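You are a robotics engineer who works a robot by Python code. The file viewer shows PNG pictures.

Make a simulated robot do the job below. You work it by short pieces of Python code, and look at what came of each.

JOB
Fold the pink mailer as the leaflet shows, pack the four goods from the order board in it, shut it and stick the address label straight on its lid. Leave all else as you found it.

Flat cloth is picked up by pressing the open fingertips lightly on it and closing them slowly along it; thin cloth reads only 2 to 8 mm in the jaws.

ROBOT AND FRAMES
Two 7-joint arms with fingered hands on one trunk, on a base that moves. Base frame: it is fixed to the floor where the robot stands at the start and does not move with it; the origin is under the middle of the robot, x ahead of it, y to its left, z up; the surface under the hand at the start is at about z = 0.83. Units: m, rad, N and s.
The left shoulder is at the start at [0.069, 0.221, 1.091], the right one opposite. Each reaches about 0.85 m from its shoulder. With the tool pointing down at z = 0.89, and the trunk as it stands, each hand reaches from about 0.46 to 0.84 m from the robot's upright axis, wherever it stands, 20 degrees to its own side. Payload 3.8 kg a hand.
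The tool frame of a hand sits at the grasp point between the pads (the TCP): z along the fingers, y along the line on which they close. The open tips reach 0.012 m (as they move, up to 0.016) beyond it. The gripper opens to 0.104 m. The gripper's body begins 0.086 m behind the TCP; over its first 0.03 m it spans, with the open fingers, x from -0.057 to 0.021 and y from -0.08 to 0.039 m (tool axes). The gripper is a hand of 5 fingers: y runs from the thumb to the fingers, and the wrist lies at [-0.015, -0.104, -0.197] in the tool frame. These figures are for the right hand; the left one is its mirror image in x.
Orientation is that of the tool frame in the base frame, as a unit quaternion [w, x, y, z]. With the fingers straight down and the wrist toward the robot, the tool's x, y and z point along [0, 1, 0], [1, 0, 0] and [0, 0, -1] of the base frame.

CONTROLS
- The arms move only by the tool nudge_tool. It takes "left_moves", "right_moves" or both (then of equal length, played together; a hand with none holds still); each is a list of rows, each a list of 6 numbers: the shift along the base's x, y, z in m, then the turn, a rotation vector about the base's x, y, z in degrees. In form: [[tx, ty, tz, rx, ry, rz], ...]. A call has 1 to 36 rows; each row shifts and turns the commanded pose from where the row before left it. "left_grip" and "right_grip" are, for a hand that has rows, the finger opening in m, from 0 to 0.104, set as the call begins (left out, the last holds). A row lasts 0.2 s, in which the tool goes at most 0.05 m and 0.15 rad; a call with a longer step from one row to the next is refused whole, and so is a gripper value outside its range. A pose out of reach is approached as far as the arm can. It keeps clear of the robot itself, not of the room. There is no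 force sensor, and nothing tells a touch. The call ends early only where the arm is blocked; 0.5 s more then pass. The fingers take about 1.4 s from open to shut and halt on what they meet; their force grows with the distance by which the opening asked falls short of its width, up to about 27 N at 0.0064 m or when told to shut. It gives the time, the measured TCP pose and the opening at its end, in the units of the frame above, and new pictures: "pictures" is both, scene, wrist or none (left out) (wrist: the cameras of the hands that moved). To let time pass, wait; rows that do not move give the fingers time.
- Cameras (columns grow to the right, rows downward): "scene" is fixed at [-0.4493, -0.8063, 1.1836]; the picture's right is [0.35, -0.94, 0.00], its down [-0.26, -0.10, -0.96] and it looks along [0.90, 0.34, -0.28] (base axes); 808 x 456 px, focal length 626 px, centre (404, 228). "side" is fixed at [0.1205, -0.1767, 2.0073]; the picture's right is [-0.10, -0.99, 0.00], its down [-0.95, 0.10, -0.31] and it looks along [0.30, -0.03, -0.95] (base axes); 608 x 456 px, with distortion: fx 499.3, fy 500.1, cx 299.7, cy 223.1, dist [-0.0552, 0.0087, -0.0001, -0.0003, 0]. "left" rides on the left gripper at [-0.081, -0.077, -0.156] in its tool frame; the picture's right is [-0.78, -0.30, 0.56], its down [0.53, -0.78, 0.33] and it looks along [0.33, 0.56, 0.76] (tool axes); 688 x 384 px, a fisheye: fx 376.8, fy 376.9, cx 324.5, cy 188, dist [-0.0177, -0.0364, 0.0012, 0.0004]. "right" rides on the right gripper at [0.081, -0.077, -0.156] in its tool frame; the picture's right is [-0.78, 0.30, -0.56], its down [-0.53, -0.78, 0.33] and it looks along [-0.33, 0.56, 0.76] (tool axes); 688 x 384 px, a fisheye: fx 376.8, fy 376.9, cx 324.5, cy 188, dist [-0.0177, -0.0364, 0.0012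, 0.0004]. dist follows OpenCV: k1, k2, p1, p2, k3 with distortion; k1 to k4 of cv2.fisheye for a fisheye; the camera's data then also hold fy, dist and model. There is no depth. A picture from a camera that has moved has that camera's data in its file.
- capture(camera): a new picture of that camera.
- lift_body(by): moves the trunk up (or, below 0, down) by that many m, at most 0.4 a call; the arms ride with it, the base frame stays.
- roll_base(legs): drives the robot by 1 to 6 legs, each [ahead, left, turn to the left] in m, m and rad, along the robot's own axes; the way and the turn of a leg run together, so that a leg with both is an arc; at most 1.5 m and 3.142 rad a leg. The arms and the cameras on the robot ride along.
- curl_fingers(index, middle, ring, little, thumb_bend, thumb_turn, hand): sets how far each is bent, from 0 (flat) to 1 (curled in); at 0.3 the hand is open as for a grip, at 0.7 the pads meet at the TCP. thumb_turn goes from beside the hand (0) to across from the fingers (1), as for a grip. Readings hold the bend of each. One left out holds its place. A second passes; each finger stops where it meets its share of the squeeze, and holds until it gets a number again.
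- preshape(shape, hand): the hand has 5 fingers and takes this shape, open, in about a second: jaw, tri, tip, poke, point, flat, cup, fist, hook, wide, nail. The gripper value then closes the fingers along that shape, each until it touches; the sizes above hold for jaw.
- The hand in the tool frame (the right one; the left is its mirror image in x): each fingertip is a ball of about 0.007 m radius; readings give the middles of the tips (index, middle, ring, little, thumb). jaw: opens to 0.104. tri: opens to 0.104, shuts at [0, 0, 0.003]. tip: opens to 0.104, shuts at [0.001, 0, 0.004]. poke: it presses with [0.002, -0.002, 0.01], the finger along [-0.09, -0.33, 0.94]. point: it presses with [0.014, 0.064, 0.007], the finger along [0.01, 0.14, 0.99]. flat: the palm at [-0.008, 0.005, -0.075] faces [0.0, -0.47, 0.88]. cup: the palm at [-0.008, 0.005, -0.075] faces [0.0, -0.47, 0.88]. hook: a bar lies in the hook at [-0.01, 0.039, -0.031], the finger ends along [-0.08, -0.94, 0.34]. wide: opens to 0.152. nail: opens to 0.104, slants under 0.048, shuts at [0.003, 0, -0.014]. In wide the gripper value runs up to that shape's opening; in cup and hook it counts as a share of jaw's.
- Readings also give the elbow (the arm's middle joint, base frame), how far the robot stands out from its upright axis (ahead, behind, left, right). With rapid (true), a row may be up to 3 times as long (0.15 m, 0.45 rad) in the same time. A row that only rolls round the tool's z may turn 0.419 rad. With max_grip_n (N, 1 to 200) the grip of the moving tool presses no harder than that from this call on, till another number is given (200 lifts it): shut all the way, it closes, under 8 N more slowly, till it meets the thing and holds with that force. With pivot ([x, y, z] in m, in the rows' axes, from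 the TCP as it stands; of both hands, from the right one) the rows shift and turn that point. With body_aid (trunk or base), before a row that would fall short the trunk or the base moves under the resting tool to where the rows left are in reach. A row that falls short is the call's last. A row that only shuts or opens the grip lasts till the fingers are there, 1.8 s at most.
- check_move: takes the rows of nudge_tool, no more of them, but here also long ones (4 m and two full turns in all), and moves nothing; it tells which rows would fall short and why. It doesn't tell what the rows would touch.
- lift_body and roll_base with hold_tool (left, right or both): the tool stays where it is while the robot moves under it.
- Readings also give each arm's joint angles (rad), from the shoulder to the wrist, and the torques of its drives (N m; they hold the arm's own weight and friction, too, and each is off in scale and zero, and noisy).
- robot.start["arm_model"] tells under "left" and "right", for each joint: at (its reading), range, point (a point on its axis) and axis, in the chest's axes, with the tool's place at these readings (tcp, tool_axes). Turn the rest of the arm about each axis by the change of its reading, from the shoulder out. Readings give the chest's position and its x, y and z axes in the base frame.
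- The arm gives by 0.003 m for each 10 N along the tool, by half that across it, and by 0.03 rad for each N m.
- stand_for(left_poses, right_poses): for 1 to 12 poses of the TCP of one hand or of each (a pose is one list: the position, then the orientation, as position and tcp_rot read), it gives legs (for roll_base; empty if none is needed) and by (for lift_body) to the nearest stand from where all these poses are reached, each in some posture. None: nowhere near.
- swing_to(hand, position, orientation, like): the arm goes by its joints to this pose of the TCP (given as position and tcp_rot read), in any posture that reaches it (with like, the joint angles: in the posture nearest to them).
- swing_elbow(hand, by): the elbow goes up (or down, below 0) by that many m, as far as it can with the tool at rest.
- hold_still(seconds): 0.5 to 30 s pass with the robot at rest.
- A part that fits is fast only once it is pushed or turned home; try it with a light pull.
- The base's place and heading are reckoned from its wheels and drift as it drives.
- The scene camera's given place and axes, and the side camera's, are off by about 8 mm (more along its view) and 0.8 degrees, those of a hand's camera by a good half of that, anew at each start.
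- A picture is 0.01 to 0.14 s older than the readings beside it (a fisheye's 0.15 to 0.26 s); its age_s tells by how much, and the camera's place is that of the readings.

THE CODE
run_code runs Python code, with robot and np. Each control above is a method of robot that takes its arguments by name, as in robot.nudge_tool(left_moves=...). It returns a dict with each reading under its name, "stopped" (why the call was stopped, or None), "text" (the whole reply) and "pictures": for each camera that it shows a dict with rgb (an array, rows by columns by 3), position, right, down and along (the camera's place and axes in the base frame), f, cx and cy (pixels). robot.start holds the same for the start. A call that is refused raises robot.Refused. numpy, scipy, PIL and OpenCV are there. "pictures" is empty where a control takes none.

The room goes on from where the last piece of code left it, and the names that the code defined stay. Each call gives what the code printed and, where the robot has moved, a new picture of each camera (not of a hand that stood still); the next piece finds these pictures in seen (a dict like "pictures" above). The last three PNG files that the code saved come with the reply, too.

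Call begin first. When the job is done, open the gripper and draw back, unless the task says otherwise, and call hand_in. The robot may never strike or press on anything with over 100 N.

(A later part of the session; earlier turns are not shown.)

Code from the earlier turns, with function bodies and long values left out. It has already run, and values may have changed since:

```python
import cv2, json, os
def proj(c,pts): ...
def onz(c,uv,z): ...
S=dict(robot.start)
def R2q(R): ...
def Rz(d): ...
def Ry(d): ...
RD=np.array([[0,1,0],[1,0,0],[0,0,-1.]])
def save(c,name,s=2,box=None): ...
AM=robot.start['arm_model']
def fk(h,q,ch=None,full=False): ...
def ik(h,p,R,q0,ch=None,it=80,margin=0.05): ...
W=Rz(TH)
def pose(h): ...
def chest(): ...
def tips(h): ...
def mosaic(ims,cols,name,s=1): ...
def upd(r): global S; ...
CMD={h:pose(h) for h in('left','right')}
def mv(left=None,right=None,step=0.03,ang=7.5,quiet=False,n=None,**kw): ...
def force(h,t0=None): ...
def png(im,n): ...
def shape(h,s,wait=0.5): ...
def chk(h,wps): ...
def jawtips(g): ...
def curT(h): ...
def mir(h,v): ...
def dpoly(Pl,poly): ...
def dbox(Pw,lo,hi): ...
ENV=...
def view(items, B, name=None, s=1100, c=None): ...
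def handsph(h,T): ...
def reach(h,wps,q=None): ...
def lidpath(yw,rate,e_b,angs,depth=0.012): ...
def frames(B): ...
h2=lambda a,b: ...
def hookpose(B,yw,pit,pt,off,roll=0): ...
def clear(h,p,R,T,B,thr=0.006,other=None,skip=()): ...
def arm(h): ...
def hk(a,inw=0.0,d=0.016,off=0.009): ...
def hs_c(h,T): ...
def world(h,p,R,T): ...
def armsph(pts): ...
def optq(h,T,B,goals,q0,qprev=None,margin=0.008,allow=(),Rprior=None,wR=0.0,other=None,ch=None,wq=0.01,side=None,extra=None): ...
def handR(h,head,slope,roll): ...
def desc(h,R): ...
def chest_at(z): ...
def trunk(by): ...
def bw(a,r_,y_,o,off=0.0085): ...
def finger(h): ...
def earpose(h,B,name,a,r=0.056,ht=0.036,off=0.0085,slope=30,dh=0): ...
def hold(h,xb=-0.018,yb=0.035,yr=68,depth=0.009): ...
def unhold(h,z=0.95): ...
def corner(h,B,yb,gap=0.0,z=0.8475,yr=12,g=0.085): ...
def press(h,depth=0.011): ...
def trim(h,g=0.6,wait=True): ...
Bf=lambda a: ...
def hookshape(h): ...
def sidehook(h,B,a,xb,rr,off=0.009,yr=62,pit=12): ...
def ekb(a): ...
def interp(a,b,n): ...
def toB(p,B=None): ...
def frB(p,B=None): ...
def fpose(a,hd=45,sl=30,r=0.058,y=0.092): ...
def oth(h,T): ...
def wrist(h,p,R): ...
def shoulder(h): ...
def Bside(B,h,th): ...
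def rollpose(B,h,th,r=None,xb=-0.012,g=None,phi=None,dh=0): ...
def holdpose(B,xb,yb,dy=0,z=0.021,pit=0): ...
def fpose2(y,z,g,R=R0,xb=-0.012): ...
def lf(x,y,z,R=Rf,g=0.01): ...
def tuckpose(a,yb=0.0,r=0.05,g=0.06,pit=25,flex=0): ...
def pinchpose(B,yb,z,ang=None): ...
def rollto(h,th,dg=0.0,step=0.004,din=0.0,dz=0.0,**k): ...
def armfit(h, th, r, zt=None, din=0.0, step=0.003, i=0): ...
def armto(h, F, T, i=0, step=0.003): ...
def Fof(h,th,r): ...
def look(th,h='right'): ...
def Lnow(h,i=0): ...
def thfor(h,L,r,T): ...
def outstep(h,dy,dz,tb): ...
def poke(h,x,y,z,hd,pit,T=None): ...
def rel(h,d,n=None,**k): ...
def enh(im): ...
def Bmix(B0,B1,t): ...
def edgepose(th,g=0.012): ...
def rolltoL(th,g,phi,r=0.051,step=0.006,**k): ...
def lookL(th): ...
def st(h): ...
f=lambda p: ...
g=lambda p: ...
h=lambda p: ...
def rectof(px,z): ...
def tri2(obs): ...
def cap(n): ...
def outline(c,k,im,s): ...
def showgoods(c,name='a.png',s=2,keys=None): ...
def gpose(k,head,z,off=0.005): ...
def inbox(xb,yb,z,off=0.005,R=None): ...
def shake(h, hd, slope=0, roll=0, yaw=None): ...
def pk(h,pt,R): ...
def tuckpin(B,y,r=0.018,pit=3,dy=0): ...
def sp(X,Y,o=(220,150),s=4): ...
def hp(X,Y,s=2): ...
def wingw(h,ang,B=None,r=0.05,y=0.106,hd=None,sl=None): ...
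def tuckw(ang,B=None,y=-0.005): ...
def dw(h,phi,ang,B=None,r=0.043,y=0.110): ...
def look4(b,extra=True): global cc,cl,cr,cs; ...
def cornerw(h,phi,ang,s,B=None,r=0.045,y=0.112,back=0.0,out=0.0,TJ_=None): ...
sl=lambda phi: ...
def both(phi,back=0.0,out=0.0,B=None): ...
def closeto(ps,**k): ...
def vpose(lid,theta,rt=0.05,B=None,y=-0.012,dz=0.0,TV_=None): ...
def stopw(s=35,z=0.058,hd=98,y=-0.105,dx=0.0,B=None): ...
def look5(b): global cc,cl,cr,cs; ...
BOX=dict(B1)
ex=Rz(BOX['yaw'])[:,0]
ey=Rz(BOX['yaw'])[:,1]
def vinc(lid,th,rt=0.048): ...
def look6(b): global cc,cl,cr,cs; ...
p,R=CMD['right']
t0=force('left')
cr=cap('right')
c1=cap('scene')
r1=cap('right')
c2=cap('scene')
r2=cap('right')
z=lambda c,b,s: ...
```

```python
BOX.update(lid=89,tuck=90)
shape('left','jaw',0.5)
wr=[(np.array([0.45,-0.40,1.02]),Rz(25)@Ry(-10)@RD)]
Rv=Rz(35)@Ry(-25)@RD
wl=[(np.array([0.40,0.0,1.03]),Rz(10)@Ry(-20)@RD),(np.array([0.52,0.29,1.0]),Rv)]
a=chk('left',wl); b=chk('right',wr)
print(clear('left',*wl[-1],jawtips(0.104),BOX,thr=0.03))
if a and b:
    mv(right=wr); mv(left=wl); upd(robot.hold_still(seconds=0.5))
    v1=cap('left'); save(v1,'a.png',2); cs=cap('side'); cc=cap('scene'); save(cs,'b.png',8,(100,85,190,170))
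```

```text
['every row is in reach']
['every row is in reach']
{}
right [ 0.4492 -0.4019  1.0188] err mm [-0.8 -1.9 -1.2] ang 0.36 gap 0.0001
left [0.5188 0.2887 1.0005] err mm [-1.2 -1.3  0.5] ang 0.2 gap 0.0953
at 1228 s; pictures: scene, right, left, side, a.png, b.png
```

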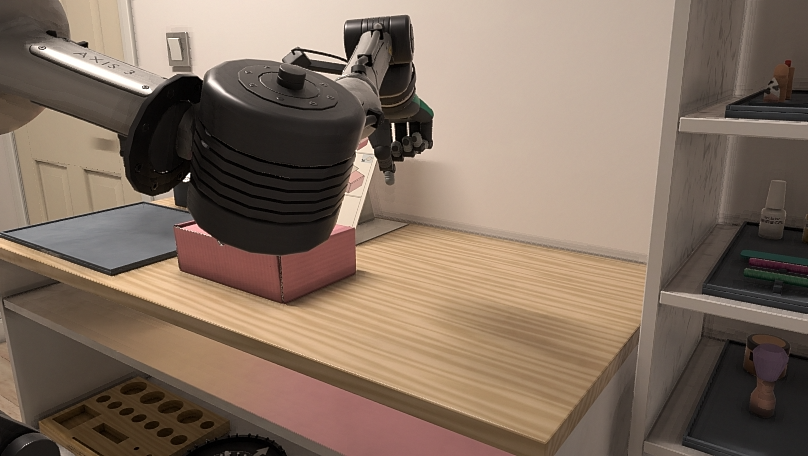

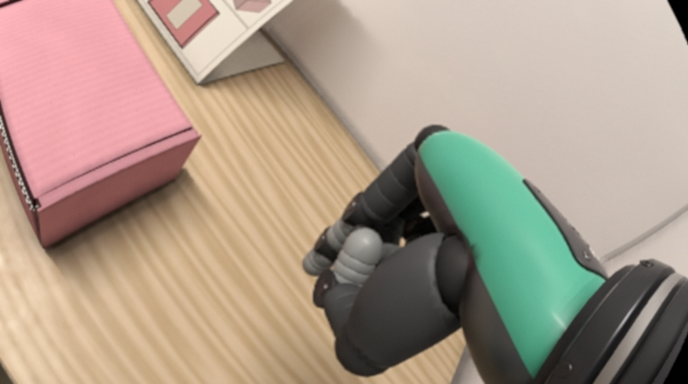

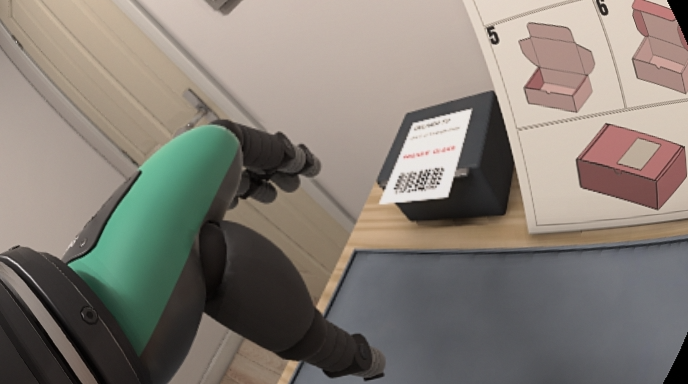

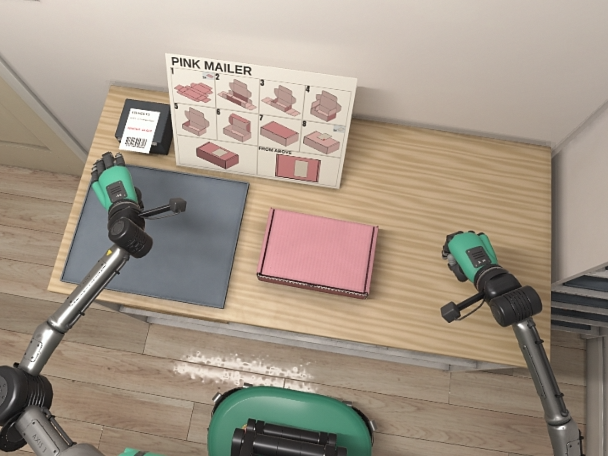

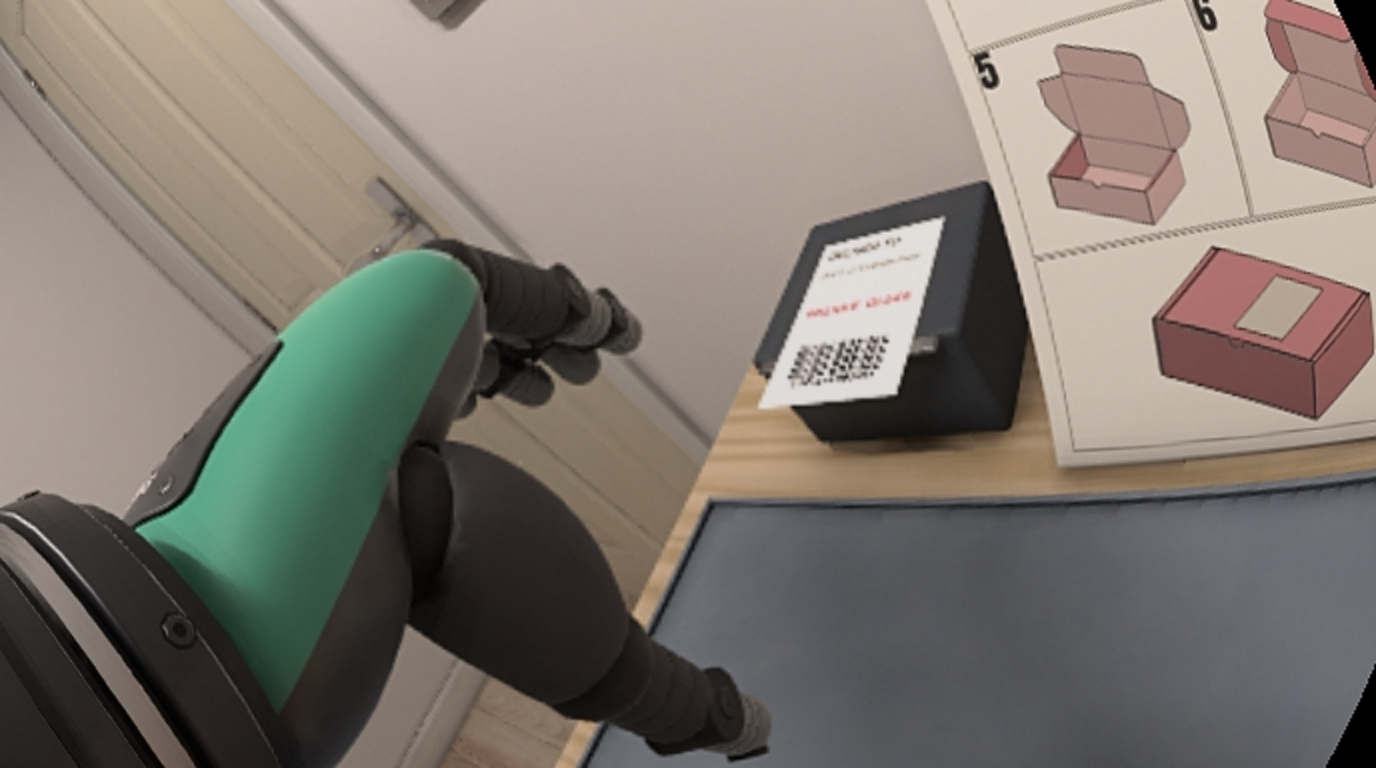

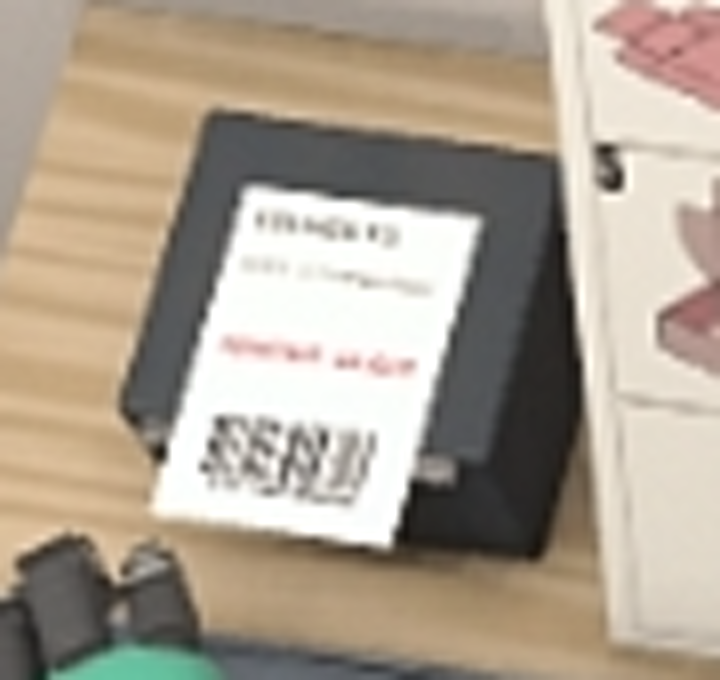

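```python
w=(np.array([0.53,0.33,0.94]),Rz(30)@Ry(-45)@RD)
print(clear('left',*w,jawtips(0.104),BOX,thr=0.03))
if chk('left',[w]):
    mv(left=[w]); upd(robot.hold_still(seconds=0.5)); v2=cap('left'); save(v2,'a.png',2)
LV1=[(826,246),(945,218),(896,396),(758,408)]; LSd=[(243,184),(484,215),(391,548),(152,514)]
LC=[]
for a,b in zip(LV1,LSd):
    x,e=tri2([(v1,hp(*a)),(cs,sp(*b,o=(100,85),s=8))]); print(x.round(4),round(e,4)); LC.append(x)
for a,b in [((755,362),(120,412)),((958,336),(487,462)),((935,350),(452,480)),((1012,428),(543,556))]:
    x,e=tri2([(v1,hp(*a)),(cs,sp(*b,o=(100,85),s=8))]); print('disp',x.round(4),round(e,4))
```

```text
{}
['every row is in reach']
left [0.53   0.3292 0.9425] err mm [ 0.  -0.8  2.5] ang 0.28 gap 0.0953
[0.7518 0.3821 0.9013] 0.0021
[0.7518 0.3042 0.9001] 0.0013
[0.6356 0.3053 0.8992] 0.0013
[0.6352 0.381  0.9015] 0.0012
disp [0.6695 0.4012 0.8987] 0.0019
disp [0.6701 0.2845 0.8949] 0.0012
disp [0.6615 0.2931 0.8971] 0.0011
disp [0.6731 0.2854 0.8217] 0.0017
at 1232 s; pictures: scene, left, side, a.png
```

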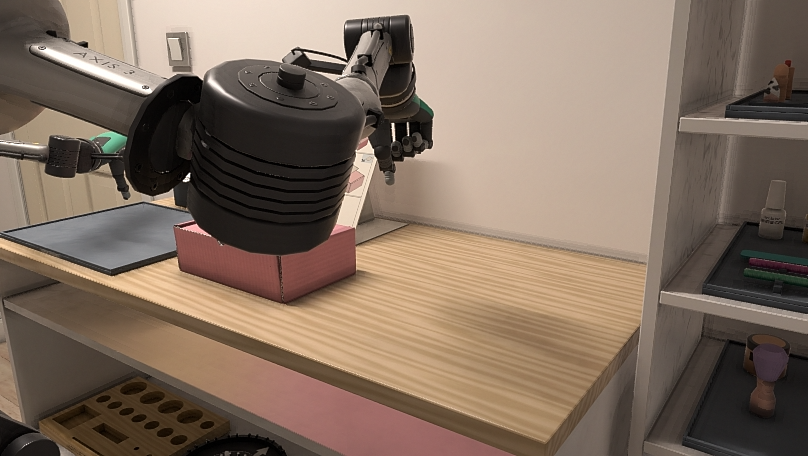

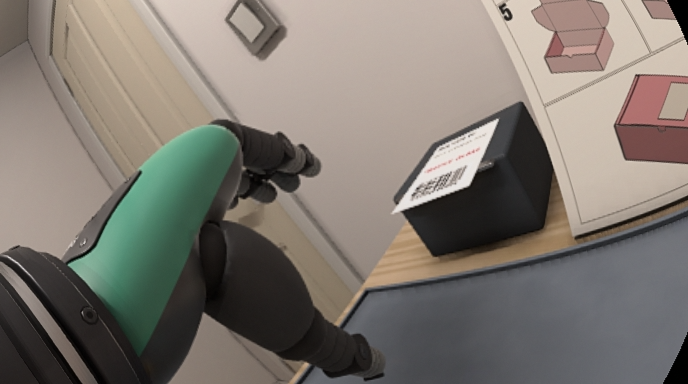

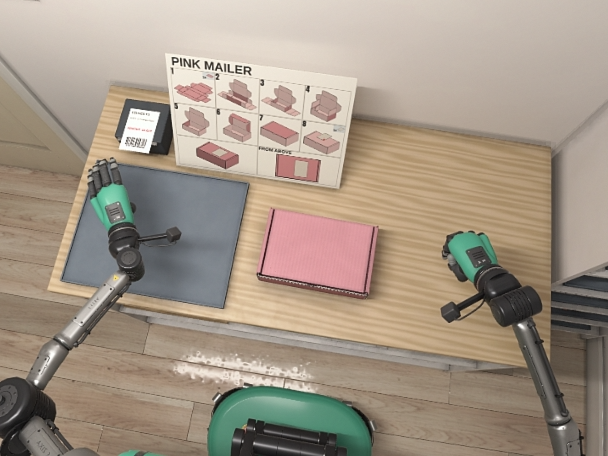

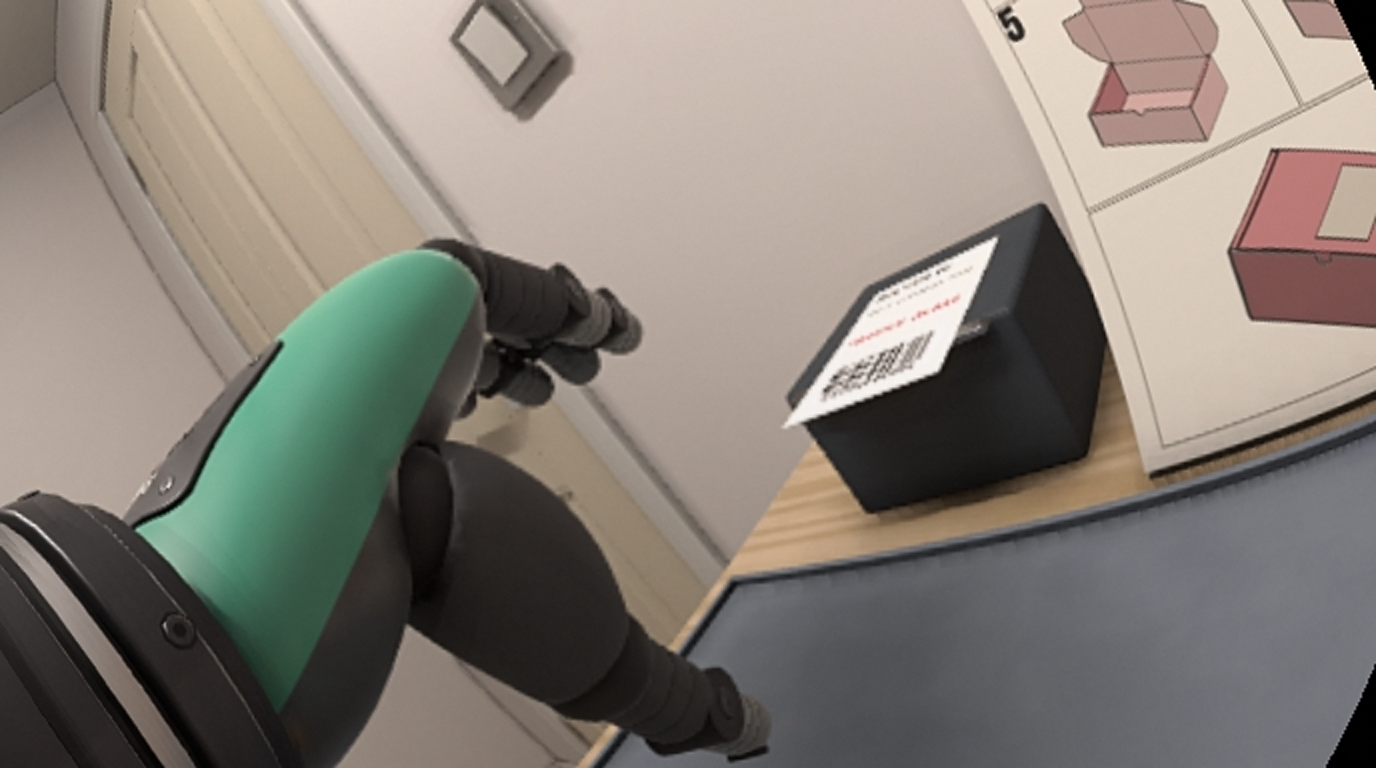

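```python
LV2=[(881,277),(998,238),(940,374),(782,427)]
for a,b,c_ in zip(LV1,LSd,LV2):
    x,e=tri2([(v2,hp(*c_)),(cs,sp(*b,o=(100,85),s=8))]); x2,e2=tri2([(v1,hp(*a)),(v2,hp(*c_))]); print(x.round(4),round(e,4),x2.round(4),round(e2,4))
for uv in [(868,513),(1088,454)]: print('foot v2',np.ravel(onz(v2,hp(*uv),0.83)))
for uv in [(822,441),(1010,429)]: print('foot v1',np.ravel(onz(v1,hp(*uv),0.83)))
print('foot side',np.ravel(onz(cs,sp(543,556,o=(100,85),s=8),0.83)))
print(tri2([(v2,hp(1088,454)),(cs,sp(543,556,o=(100,85),s=8))]))
print('board corner',tri2([(v2,hp(731,577)),(v1,hp(707,499))]), np.ravel(onz(v2,hp(731,577),0.842)),np.ravel(onz(v1,hp(707,499),0.842)),np.ravel(onz(cs,(97,160.5),0.842)))
save(v2,'b.png',6,(380,95,560,265))
```

```text
[0.7455 0.3727 0.9146] 0.0052 [0.7255 0.3567 0.9203] 0.0018
[0.7489 0.3026 0.9053] 0.0007 [0.7424 0.2986 0.9069] 0.0008
[0.6329 0.3025 0.9051] 0.0015 [0.63   0.2989 0.9065] 0.0001
[0.6327 0.3779 0.9072] 0.0014 [0.6298 0.3727 0.9088] 0.0004
foot v2 [0.6722 0.401  0.83  ]
foot v2 [0.6714 0.2815 0.83  ]
foot v1 [0.6685 0.398  0.83  ]
foot v1 [0.6666 0.2808 0.83  ]
foot side [0.669  0.2841 0.83  ]
(array([0.6683, 0.2818, 0.8322]), np.float64(0.0015173378613729555))
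board corner (array([0.6181, 0.4487, 0.8481]), np.float64(0.0004405036277489849)) [0.6258 0.4589 0.842 ] [0.6217 0.4561 0.842 ] [0.6192 0.4566 0.842 ]
at 1232 s; pictures: b.png
```

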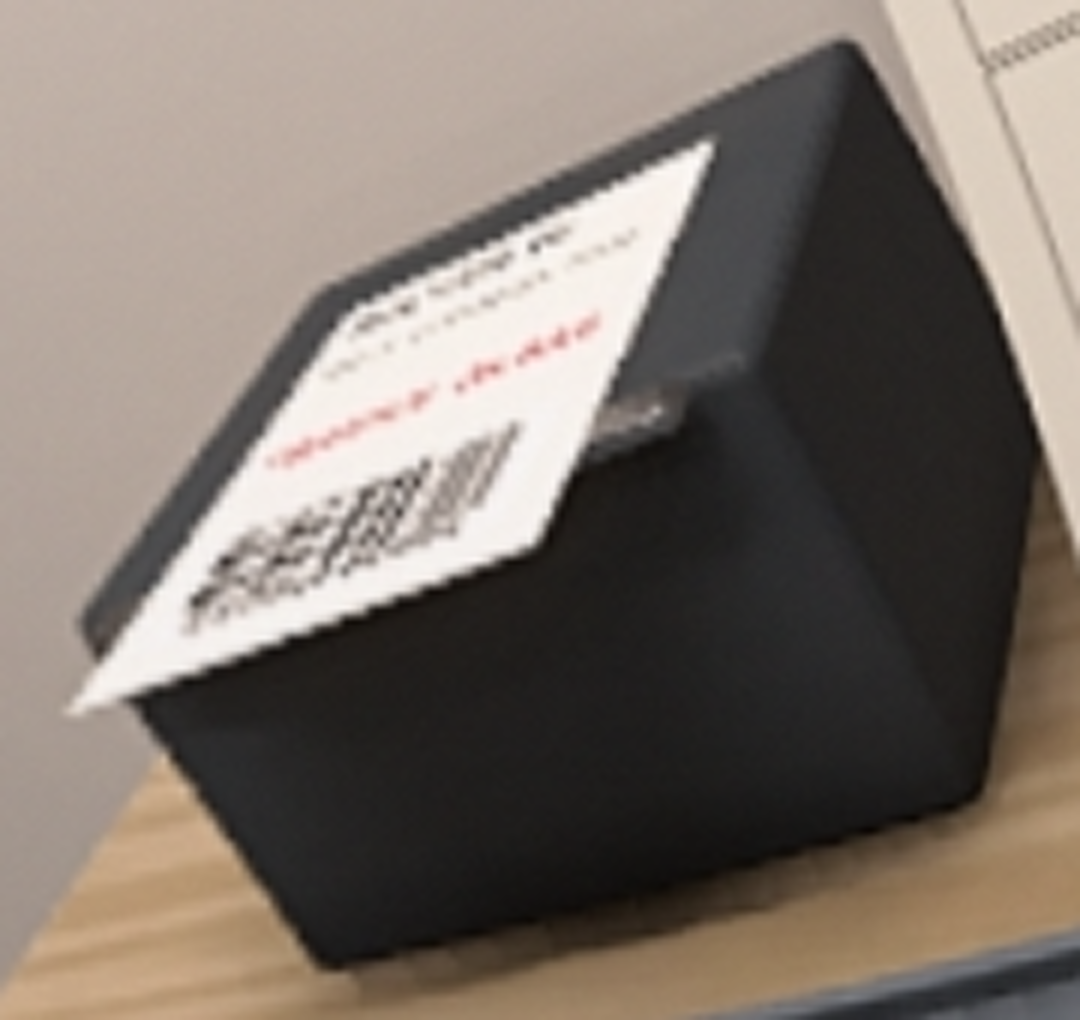

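```python
ENV['disp']=([0.668,0.281,0.8],[0.79,0.402,0.9035]); ENV['bar']=([0.659,0.29,0.897],[0.67,0.392,0.903])
LZ=0.904
def palmup(hd,sl): return Rz(hd)@Ry(sl)@np.array([[0,0,1],[-1,0,0],[0,-1,0]],float)
print(np.linalg.det(palmup(0,0)))
cp,cR=chest(); print(cp)
rng=np.random.default_rng(0); rg=np.array(AM['left']['range'])
def multi(h,p,R,ch,n=25):
    out=[]
    for i in range(n):
        q0=np.array([0.6,0.7,-0.6,1.5,0,0,0])+rng.normal(0,1,7)*[0.4,0.3,0.4,0.3,1.8,1.0,1.8]
        q,e=ik(h,p,R,q0,ch,margin=0.12)
        if e<1e-3: out.append(q)
    return out
for dz,du,dv in [(0,0,0),(-0.1,0,0),(-0.05,0.03,0.06)]:
    c0,c1=chest_at(cp[2]+dz); ch=(c0+[du,dv,0],c1)
    for nm,p,R in [('up pick',np.array([0.642,0.337,LZ]),palmup(0,10)),('up place',frB([-0.05,-0.02,0.112]),palmup(0,18)),('down pick',np.array([0.642,0.337,LZ]),Ry(-62)@RD),('down place',frB([-0.05,-0.02,0.108]),Ry(-75)@RD)]:
        qs=multi('left',p,R,ch,12); qs.sort(key=lambda q:(q[5]>0,abs(q[4])+abs(q[6])))
        print(dz,du,dv,nm,len(qs),[q.round(1).tolist() for q in (qs[:1]+qs[-1:])])
for nm,p,R,g_ in [('up pick',np.array([0.642,0.337,LZ]),palmup(0,10),0.03),('up place',frB([-0.05,-0.02,0.112]),palmup(0,18),0.0),('down pick',np.array([0.642,0.337,LZ]),Ry(-62)@RD,0.03),('down place',frB([-0.05,-0.02,0.108]),Ry(-75)@RD,0.0)]:
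    print(nm,clear('left',p,R,jawtips(g_),BOX,thr=0.016))
```

```text
1.0
[-0.1085 -0.1382  1.2264]
0 0 0 up pick 7 [[1.0, 0.4, 0.0, 0.6, 0.6, -0.8, 2.7], [1.3, 0.1, 1.4, 0.6, 2.6, 0.8, -1.0]]
0 0 0 up place 7 [[1.4, 0.3, -1.7, 1.8, 0.7, -1.4, -1.5], [1.1, 0.3, -1.4, 1.8, -2.7, 1.6, 1.4]]
0 0 0 down pick 0 []
0 0 0 down place 9 [[0.3, 0.3, -1.1, 1.6, -1.7, -1.2, 1.9], [0.6, 0.4, -1.4, 1.6, 1.7, 1.4, -1.3]]
-0.1 0 0 up pick 9 [[2.1, 0.1, 2.4, 1.1, -1.5, -0.7, 1.7], [1.3, -0.1, 1.1, 1.1, 2.7, 1.2, -0.9]]
-0.1 0 0 up place 8 [[1.2, 0.3, -1.2, 2.0, 0.5, -1.9, -1.8], [1.3, 0.3, -1.3, 2.0, -2.5, 1.8, 1.4]]
-0.1 0 0 down pick 11 [[0.7, 0.8, -0.4, 1.0, -2.7, -0.3, -2.7], [0.7, 0.4, 0.3, 1.0, -1.3, 0.5, 1.5]]
-0.1 0 0 down place 8 [[0.7, 0.4, -1.3, 2.0, -1.3, -1.4, 1.6], [0.2, 0.2, -0.9, 2.0, 1.4, 0.9, -1.6]]
-0.05 0.03 0.06 up pick 12 [[0.9, -0.0, 0.6, 1.3, -0.0, -1.2, 2.5], [1.2, -0.3, 1.2, 1.3, 2.7, 1.2, -1.0]]
-0.05 0.03 0.06 up place 10 [[0.9, 0.1, -1.2, 1.9, 0.2, -1.9, -1.9], [1.1, 0.1, -1.3, 1.9, -2.7, 1.8, 1.4]]
-0.05 0.03 0.06 down pick 9 [[0.5, 0.7, -0.3, 1.1, 0.5, 0.3, 0.2], [0.5, 0.2, 0.4, 1.1, -1.3, 0.5, 1.3]]
-0.05 0.03 0.06 down place 9 [[0.7, 0.2, -1.5, 1.7, -1.4, -1.5, 1.7], [-0.2, -0.3, -0.6, 1.7, 0.6, 0.7, -1.1]]
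up pick {'middle/board': 9, 'ring/board': 15}
up place {'index/front': 3, 'middle/front': -6, 'ring/front': -2, 'little/front': 11, 'index/lid': 10, 'index_tip/lid': 16, 'middle/lid': 0, 'middle_tip/lid': 12, 'ring/lid': 5, 'ring_tip/lid': 15, 'index/tuck': 10, 'middle/tuck': 0, 'ring/tuck': 5}
down pick {'index_tip/disp': 15, 'middle_tip/disp': 15, 'index_tip/bar': 13, 'middle_tip/bar': 12, 'ring_tip/bar': 15}
down place {'thumb/front': 3, 'thumb/lid': 9, 'thumb_tip/lid': 13, 'thumb/tuck': 9}
at 1232 s; pictures: none, as the robot has not moved
```

```python
mv(left=[(np.array([0.50,0.33,0.97]),Rz(15)@Ry(-45)@RD)],quiet=True)
trunk(-0.10)
RL=Ry(-62)@RD
PK=np.array([0.645,0.338,LZ+0.003])
ws=[(PK+[-0.08,0,0.03],RL),(PK+[-0.05,0,0.003],RL),(PK,RL)]
chk('left',ws)
q=np.array(S['left_joint angles']); print(q)
for w in interp(CMD['left'],ws[0],3)+ws[1:]:
    q,e=ik('left',*w,q); pts=fk('left',q,None,True)[2]; A,ra=armsph(pts)
    print(round(e*1000),q.round(2),'arm low',(A[:,2]-ra).round(3),clear('left',*w,jawtips(0.035),BOX,thr=0.016))
```

```text
chest [-0.0769 -0.1381  1.1236] [0.4995 0.331  0.972 ] [ 0.4506 -0.4006  1.0208]
['every row is in reach']
[ 0.567  1.682 -0.689  1.977 -0.213 -0.642  1.909]
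0 [ 0.58  1.58 -0.74  1.85 -0.57 -0.55  2.15] arm low [0.996 1.012 1.026 1.039 1.05  1.049] {}
0 [ 0.58  1.46 -0.75  1.69 -1.01 -0.49  2.49] arm low [0.962 0.979 0.993 1.006 1.017 1.017] {}
0 [ 0.59  1.32 -0.72  1.49 -1.55 -0.47  2.91] arm low [0.928 0.944 0.957 0.97  0.981 0.979] {}
4 [ 0.89  1.22 -1.05  1.32 -1.57 -0.52  2.95] arm low [0.906 0.924 0.94  0.954 0.967 0.969] {}
14 [ 1.08  1.06 -1.19  1.12 -1.57 -0.48  2.95] arm low [0.904 0.921 0.936 0.949 0.961 0.961] {}
at 1239 s; pictures: scene, left, side
```

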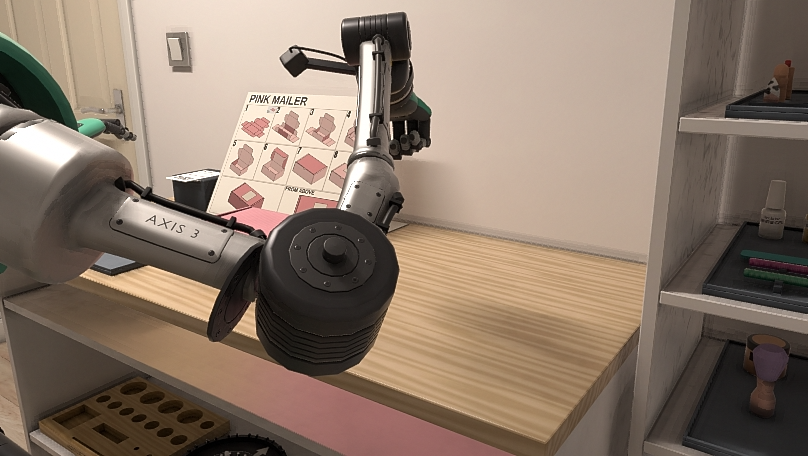

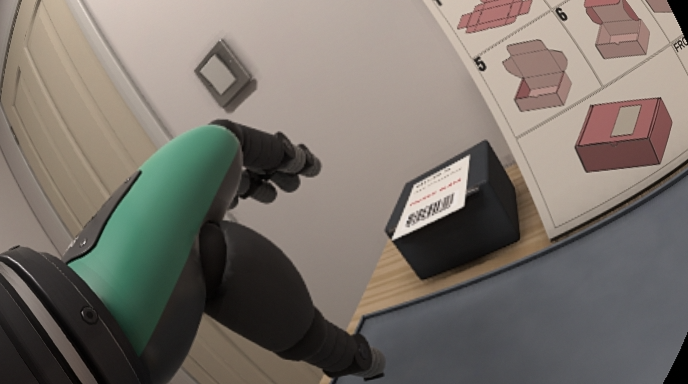

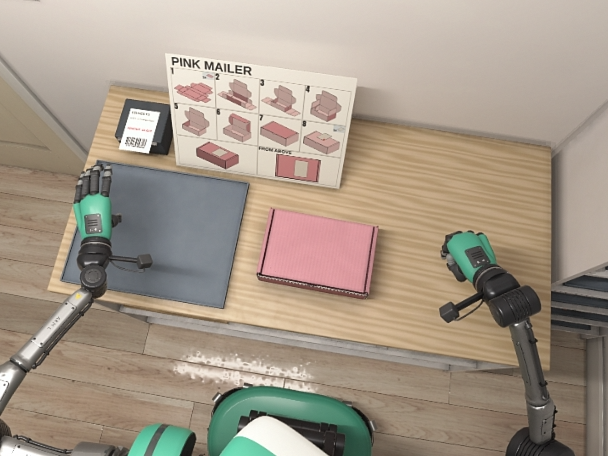

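```python
hov=(np.array([0.50,0.33,1.05]),RL)
qp,e=ik('left',PK,RL,[0.7,1.1,-0.8,1.1,1.5,0.5,0.0]); print(e,qp.round(2))
q=qp
for w in interp((PK,RL),hov,4):
    q,e=ik('left',*w,q); print(round(e*1000),q.round(2))
qh=q.copy()
RP2=Rz(BOX['yaw'])@Ry(-75)@RD; PP=frB([-0.047,-0.02,0.11])
q=qp
path=interp((PK,RL),(PK+[-0.1,0,0.1],RL),2)+interp((PK+[-0.1,0,0.1],RL),(PP+[0,0.2,0.1],RP2),4)+interp((PP+[0,0.2,0.1],RP2),(PP+[0,0,0.06],RP2),3)+[(PP,RP2)]
for w in path:
    q,e=ik('left',*w,q); pts=fk('left',q,None,True)[2]; print(round(e*1000),q.round(2),'elbow',pts[3].round(2),'wrist',pts[5].round(2))
print(S['stands out'])
```

```text
2.7696776376847096e-05 [ 0.96  1.   -0.95  1.02  1.16  0.42  0.1 ]
0 [ 0.76  1.16 -0.75  1.32  1.42  0.36 -0.15]
0 [ 0.59  1.33 -0.61  1.54  1.71  0.37 -0.35]
0 [ 0.46  1.58 -0.58  1.73  1.92  0.49 -0.38]
0 [ 0.42  1.86 -0.65  1.89  2.03  0.63 -0.27]
0 [ 0.7   1.22 -0.7   1.4   1.51  0.35 -0.22] elbow [0.05 0.35 1.03] wrist [0.37 0.35 0.96]
0 [ 0.47  1.52 -0.57  1.67  1.85  0.45 -0.35] elbow [0.   0.37 1.09] wrist [0.32 0.35 1.01]
0 [ 0.4   1.63 -0.6   1.97  2.11  0.7  -0.6 ] elbow [-0.    0.37  1.12] wrist [0.29 0.28 1.  ]
0 [ 0.38  1.61 -0.61  2.2   2.21  0.9  -0.82] elbow [-0.    0.37  1.12] wrist [0.25 0.21 1.  ]
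0 [ 0.37  1.46 -0.62  2.38  2.22  1.03 -1.1 ] elbow [0.   0.37 1.07] wrist [0.22 0.13 0.99]
6 [ 0.3   1.11 -0.62  2.46  2.08  1.05 -1.43] elbow [0.01 0.34 0.98] wrist [0.19 0.06 0.98]
0 [ 0.39  0.81 -0.79  2.42  2.02  1.06 -1.67] elbow [0.04 0.28 0.91] wrist [ 0.19 -0.01  0.98]
0 [ 0.46  0.57 -0.94  2.29  1.91  1.09 -1.78] elbow [0.06 0.22 0.87] wrist [ 0.19 -0.07  0.96]
0 [ 0.51  0.35 -1.06  2.12  1.81  1.13 -1.82] elbow [0.08 0.16 0.85] wrist [ 0.19 -0.14  0.95]
0 [ 0.47  0.37 -1.11  2.    1.67  1.14 -1.62] elbow [0.06 0.16 0.85] wrist [ 0.19 -0.14  0.89]
[0.642, 0.358, 0.577, 0.54]
at 1239 s; pictures: none, as the robot has not moved
```

```python
hov=(np.array([0.52,0.33,1.06]),RL)
mv(left=[(None,None)],left_grip=0.035,n=3,quiet=True)
qh,e=ik('left',*hov,qh); print(e,qh)
r=upd(robot.swing_to(hand='left',position=list(map(float,W@hov[0])),orientation=list(map(float,R2q(W@hov[1]))),like=list(map(float,qh))))
CMD['left']=pose('left'); print(r['stopped'],pose('left'),S['left_joint angles'])
```

```text
5.46056890095857e-05 [ 0.4051  1.7795 -0.5396  1.831   2.0495  0.5295 -0.335 ]
None (array([0.5208, 0.3301, 1.0603]), array([[ 0.0016,  0.4676,  0.884 ],
       [ 1.    , -0.0007, -0.0014],
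       [-0.    ,  0.884 , -0.4676]])) [0.447, 1.773, -0.567, 1.831, 2.042, 0.518, -0.335]
at 1246 s; pictures: scene, left, side
```

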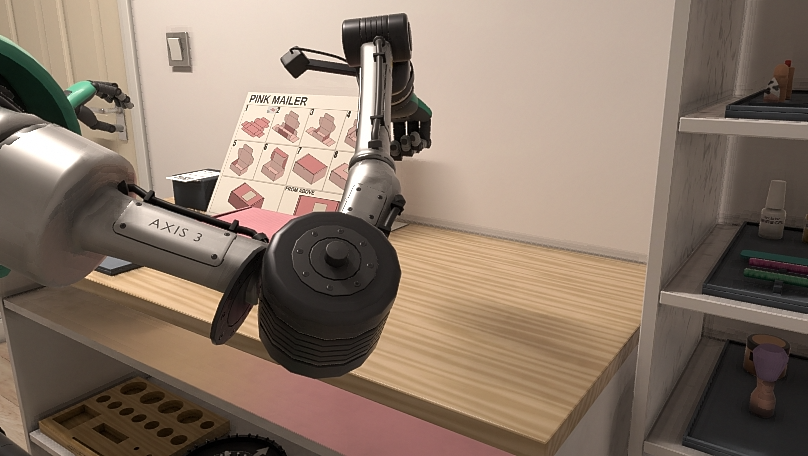

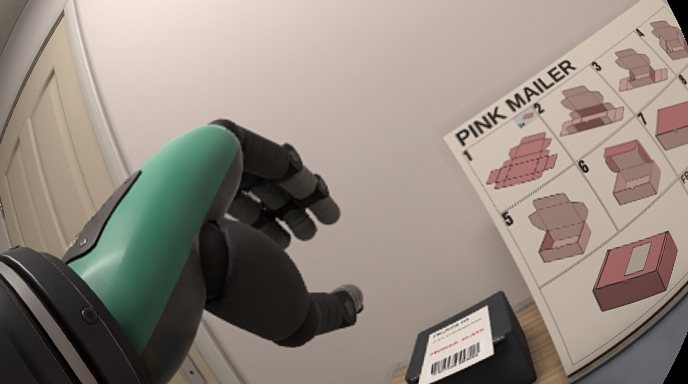

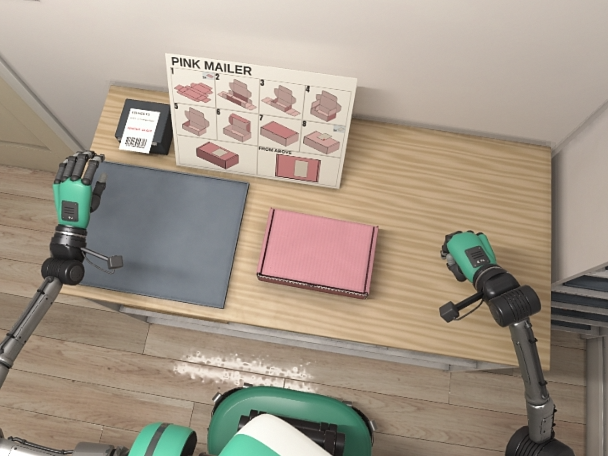

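```python
ws=[(PK+[-0.08,0,0.04],RL),(PK+[-0.05,0,0.004],RL)]
mv(left=ws,step=0.015); trim('left',0.6)
v3=cap('left'); print(S['left_joint angles'],tips('left'))
def drawlabel(c,C,s=3,col=(0,255,0),im=None):
    im=cv2.resize(c['rgb'],None,fx=s,fy=s,interpolation=cv2.INTER_CUBIC) if im is None else im
    C=np.array(C); pts=np.concatenate([np.linspace(C[i],C[(i+1)%4],8) for i in range(4)])
    uv=(proj(c,pts)+0.5)*s-0.5; cv2.polylines(im,[np.round(uv*16).astype(np.int32)],True,col,1,cv2.LINE_AA,4); return im
LC=np.array([[0.749,0.378,LZ],[0.749,0.302,LZ],[0.633,0.302,LZ],[0.633,0.378,LZ]])
im=drawlabel(v3,LC,3)
for t in tips('left'):
    u=(proj(v3,t)[0]+0.5)*3-0.5; cv2.circle(im,(int(u[0]),int(u[1])),3,(255,0,0),-1)
png(im[300:1100,700:1800],'a.png')
```

```text
left [0.5956 0.3379 0.9097] err mm [ 0.6 -0.1 -1.3] ang 0.1 gap 0.0348
[0.628, 1.133, -0.651, 1.318, 1.337, 0.401, -0.115] [[0.6103 0.3317 0.9299]
 [0.6099 0.3491 0.9293]
 [0.6074 0.3654 0.9311]
 [0.5977 0.3804 0.9391]
 [0.5858 0.3383 0.8862]]
at 1249 s; pictures: scene, left, side, a.png
```

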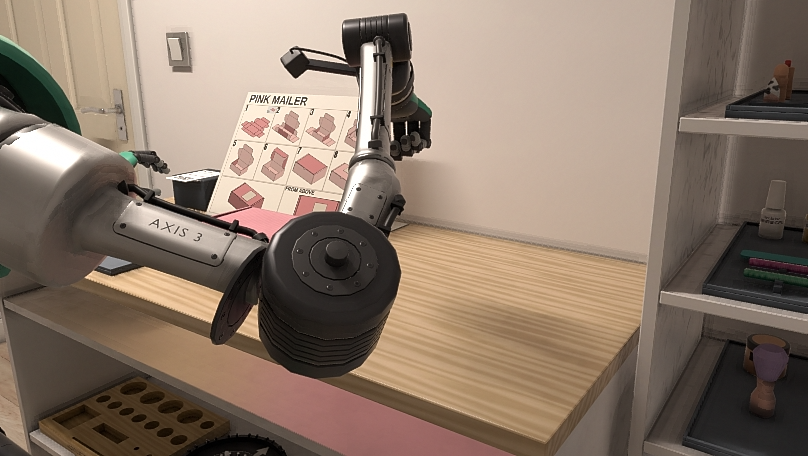

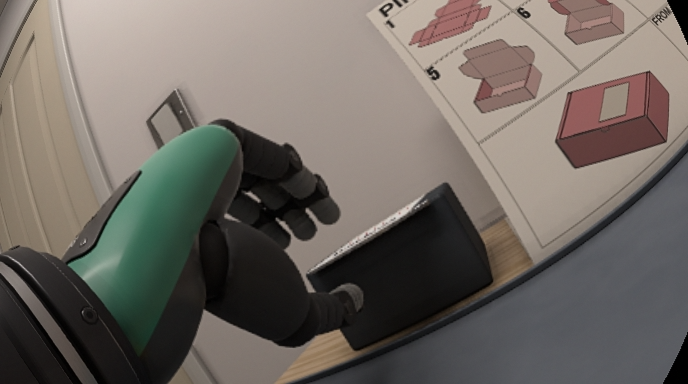

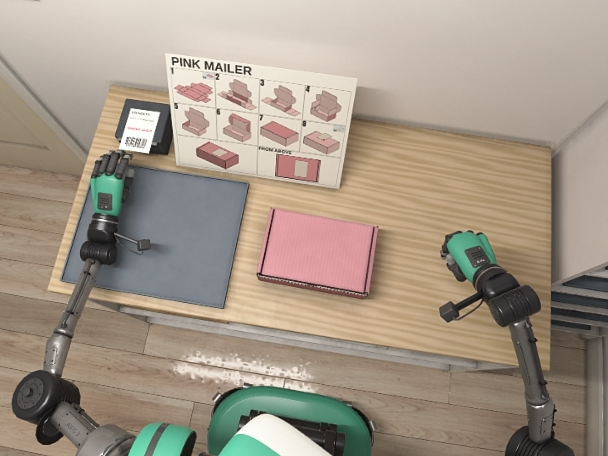

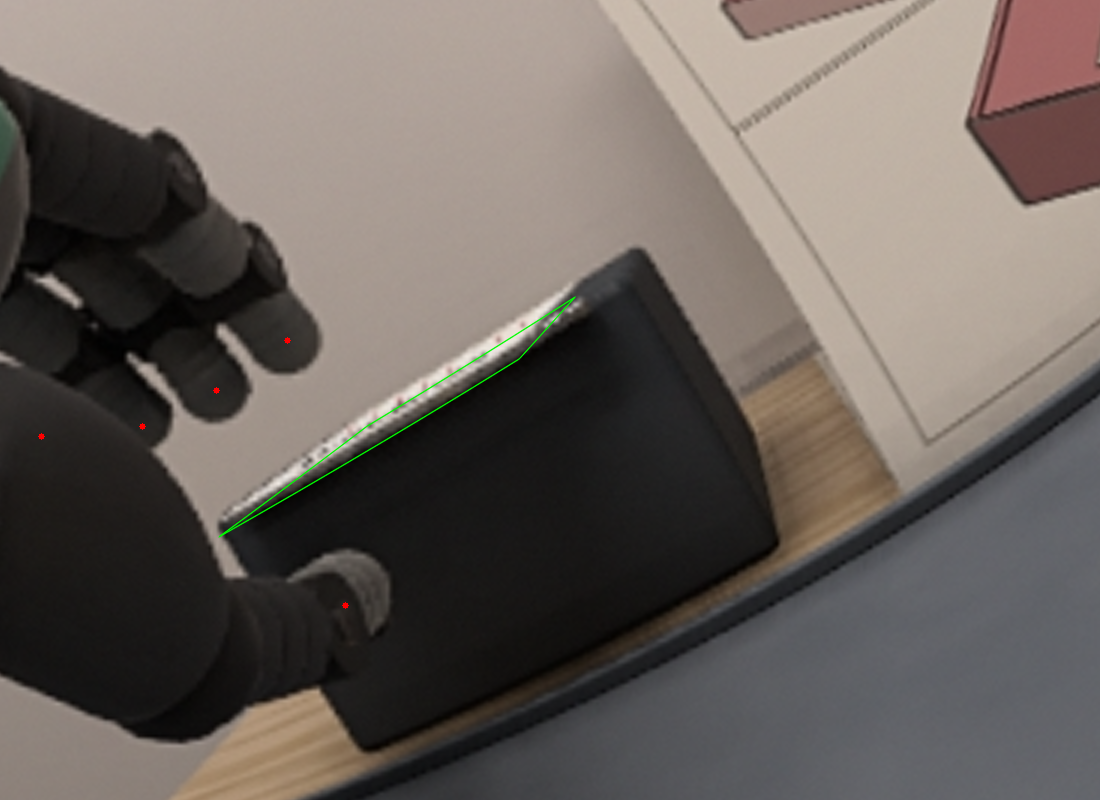

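```python
print(LC, LZ, PK, PP, BOX)
print(pose('left'), tips('left'))
```

```text
[[0.749 0.378 0.904]
 [0.749 0.302 0.904]
 [0.633 0.302 0.904]
 [0.633 0.378 0.904]] 0.904 [0.645 0.338 0.907] [ 0.4066 -0.1584  0.94  ] {'x': 0.45400832546839326, 'y': -0.13947143362061565, 'yaw': -1.3035084704620823, 'front': 87, 'back': 93, 'lid': 89, 'tuck': 90, 'wingL': 90, 'wingR': 90, 'eFL': 90, 'eFR': 90, 'eBL': 90, 'eBR': 90, 'sideL': 90, 'sideR': 90, 'spL': 90, 'spR': 90, 'inL': 90, 'inR': 90, 'tilt': 0}
(array([0.5953, 0.3379, 0.9096]), array([[-0.0047,  0.4675,  0.884 ],
       [ 1.    ,  0.0027,  0.0039],
       [-0.0005,  0.884 , -0.4675]])) [[0.6103 0.3317 0.9299]
 [0.6099 0.3491 0.9293]
 [0.6074 0.3654 0.9311]
 [0.5977 0.3804 0.9391]
 [0.5858 0.3383 0.8862]]
at 1249 s; pictures: none, as the robot has not moved
```

```python
cl=cap('left'); cs=cap('side'); cc=cap('scene')
LC2=LC.copy(); LC2[:,2]=0.907
im=drawlabel(cl,LC2,2)
for t in tips('left'):
    uv=proj(cl,t)[0]*2; cv2.circle(im,(int(uv[0]),int(uv[1])),4,(255,0,0),-1)
png(im,'a.png')
png(drawlabel(cs,LC2,2),'b.png')
png(drawlabel(cc,LC2,2),'c.png')
print(RL, pose('right'))
```

```text
[[ 0.      0.4695  0.8829]
 [ 1.      0.      0.    ]
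 [ 0.      0.8829 -0.4695]] (array([ 0.45  , -0.3998,  1.0194]), array([[-0.4234,  0.8924,  0.1559],
       [ 0.9059,  0.4169,  0.0743],
       [ 0.0013,  0.1727, -0.985 ]]))
at 1249 s; pictures: a.png, b.png, c.png
```

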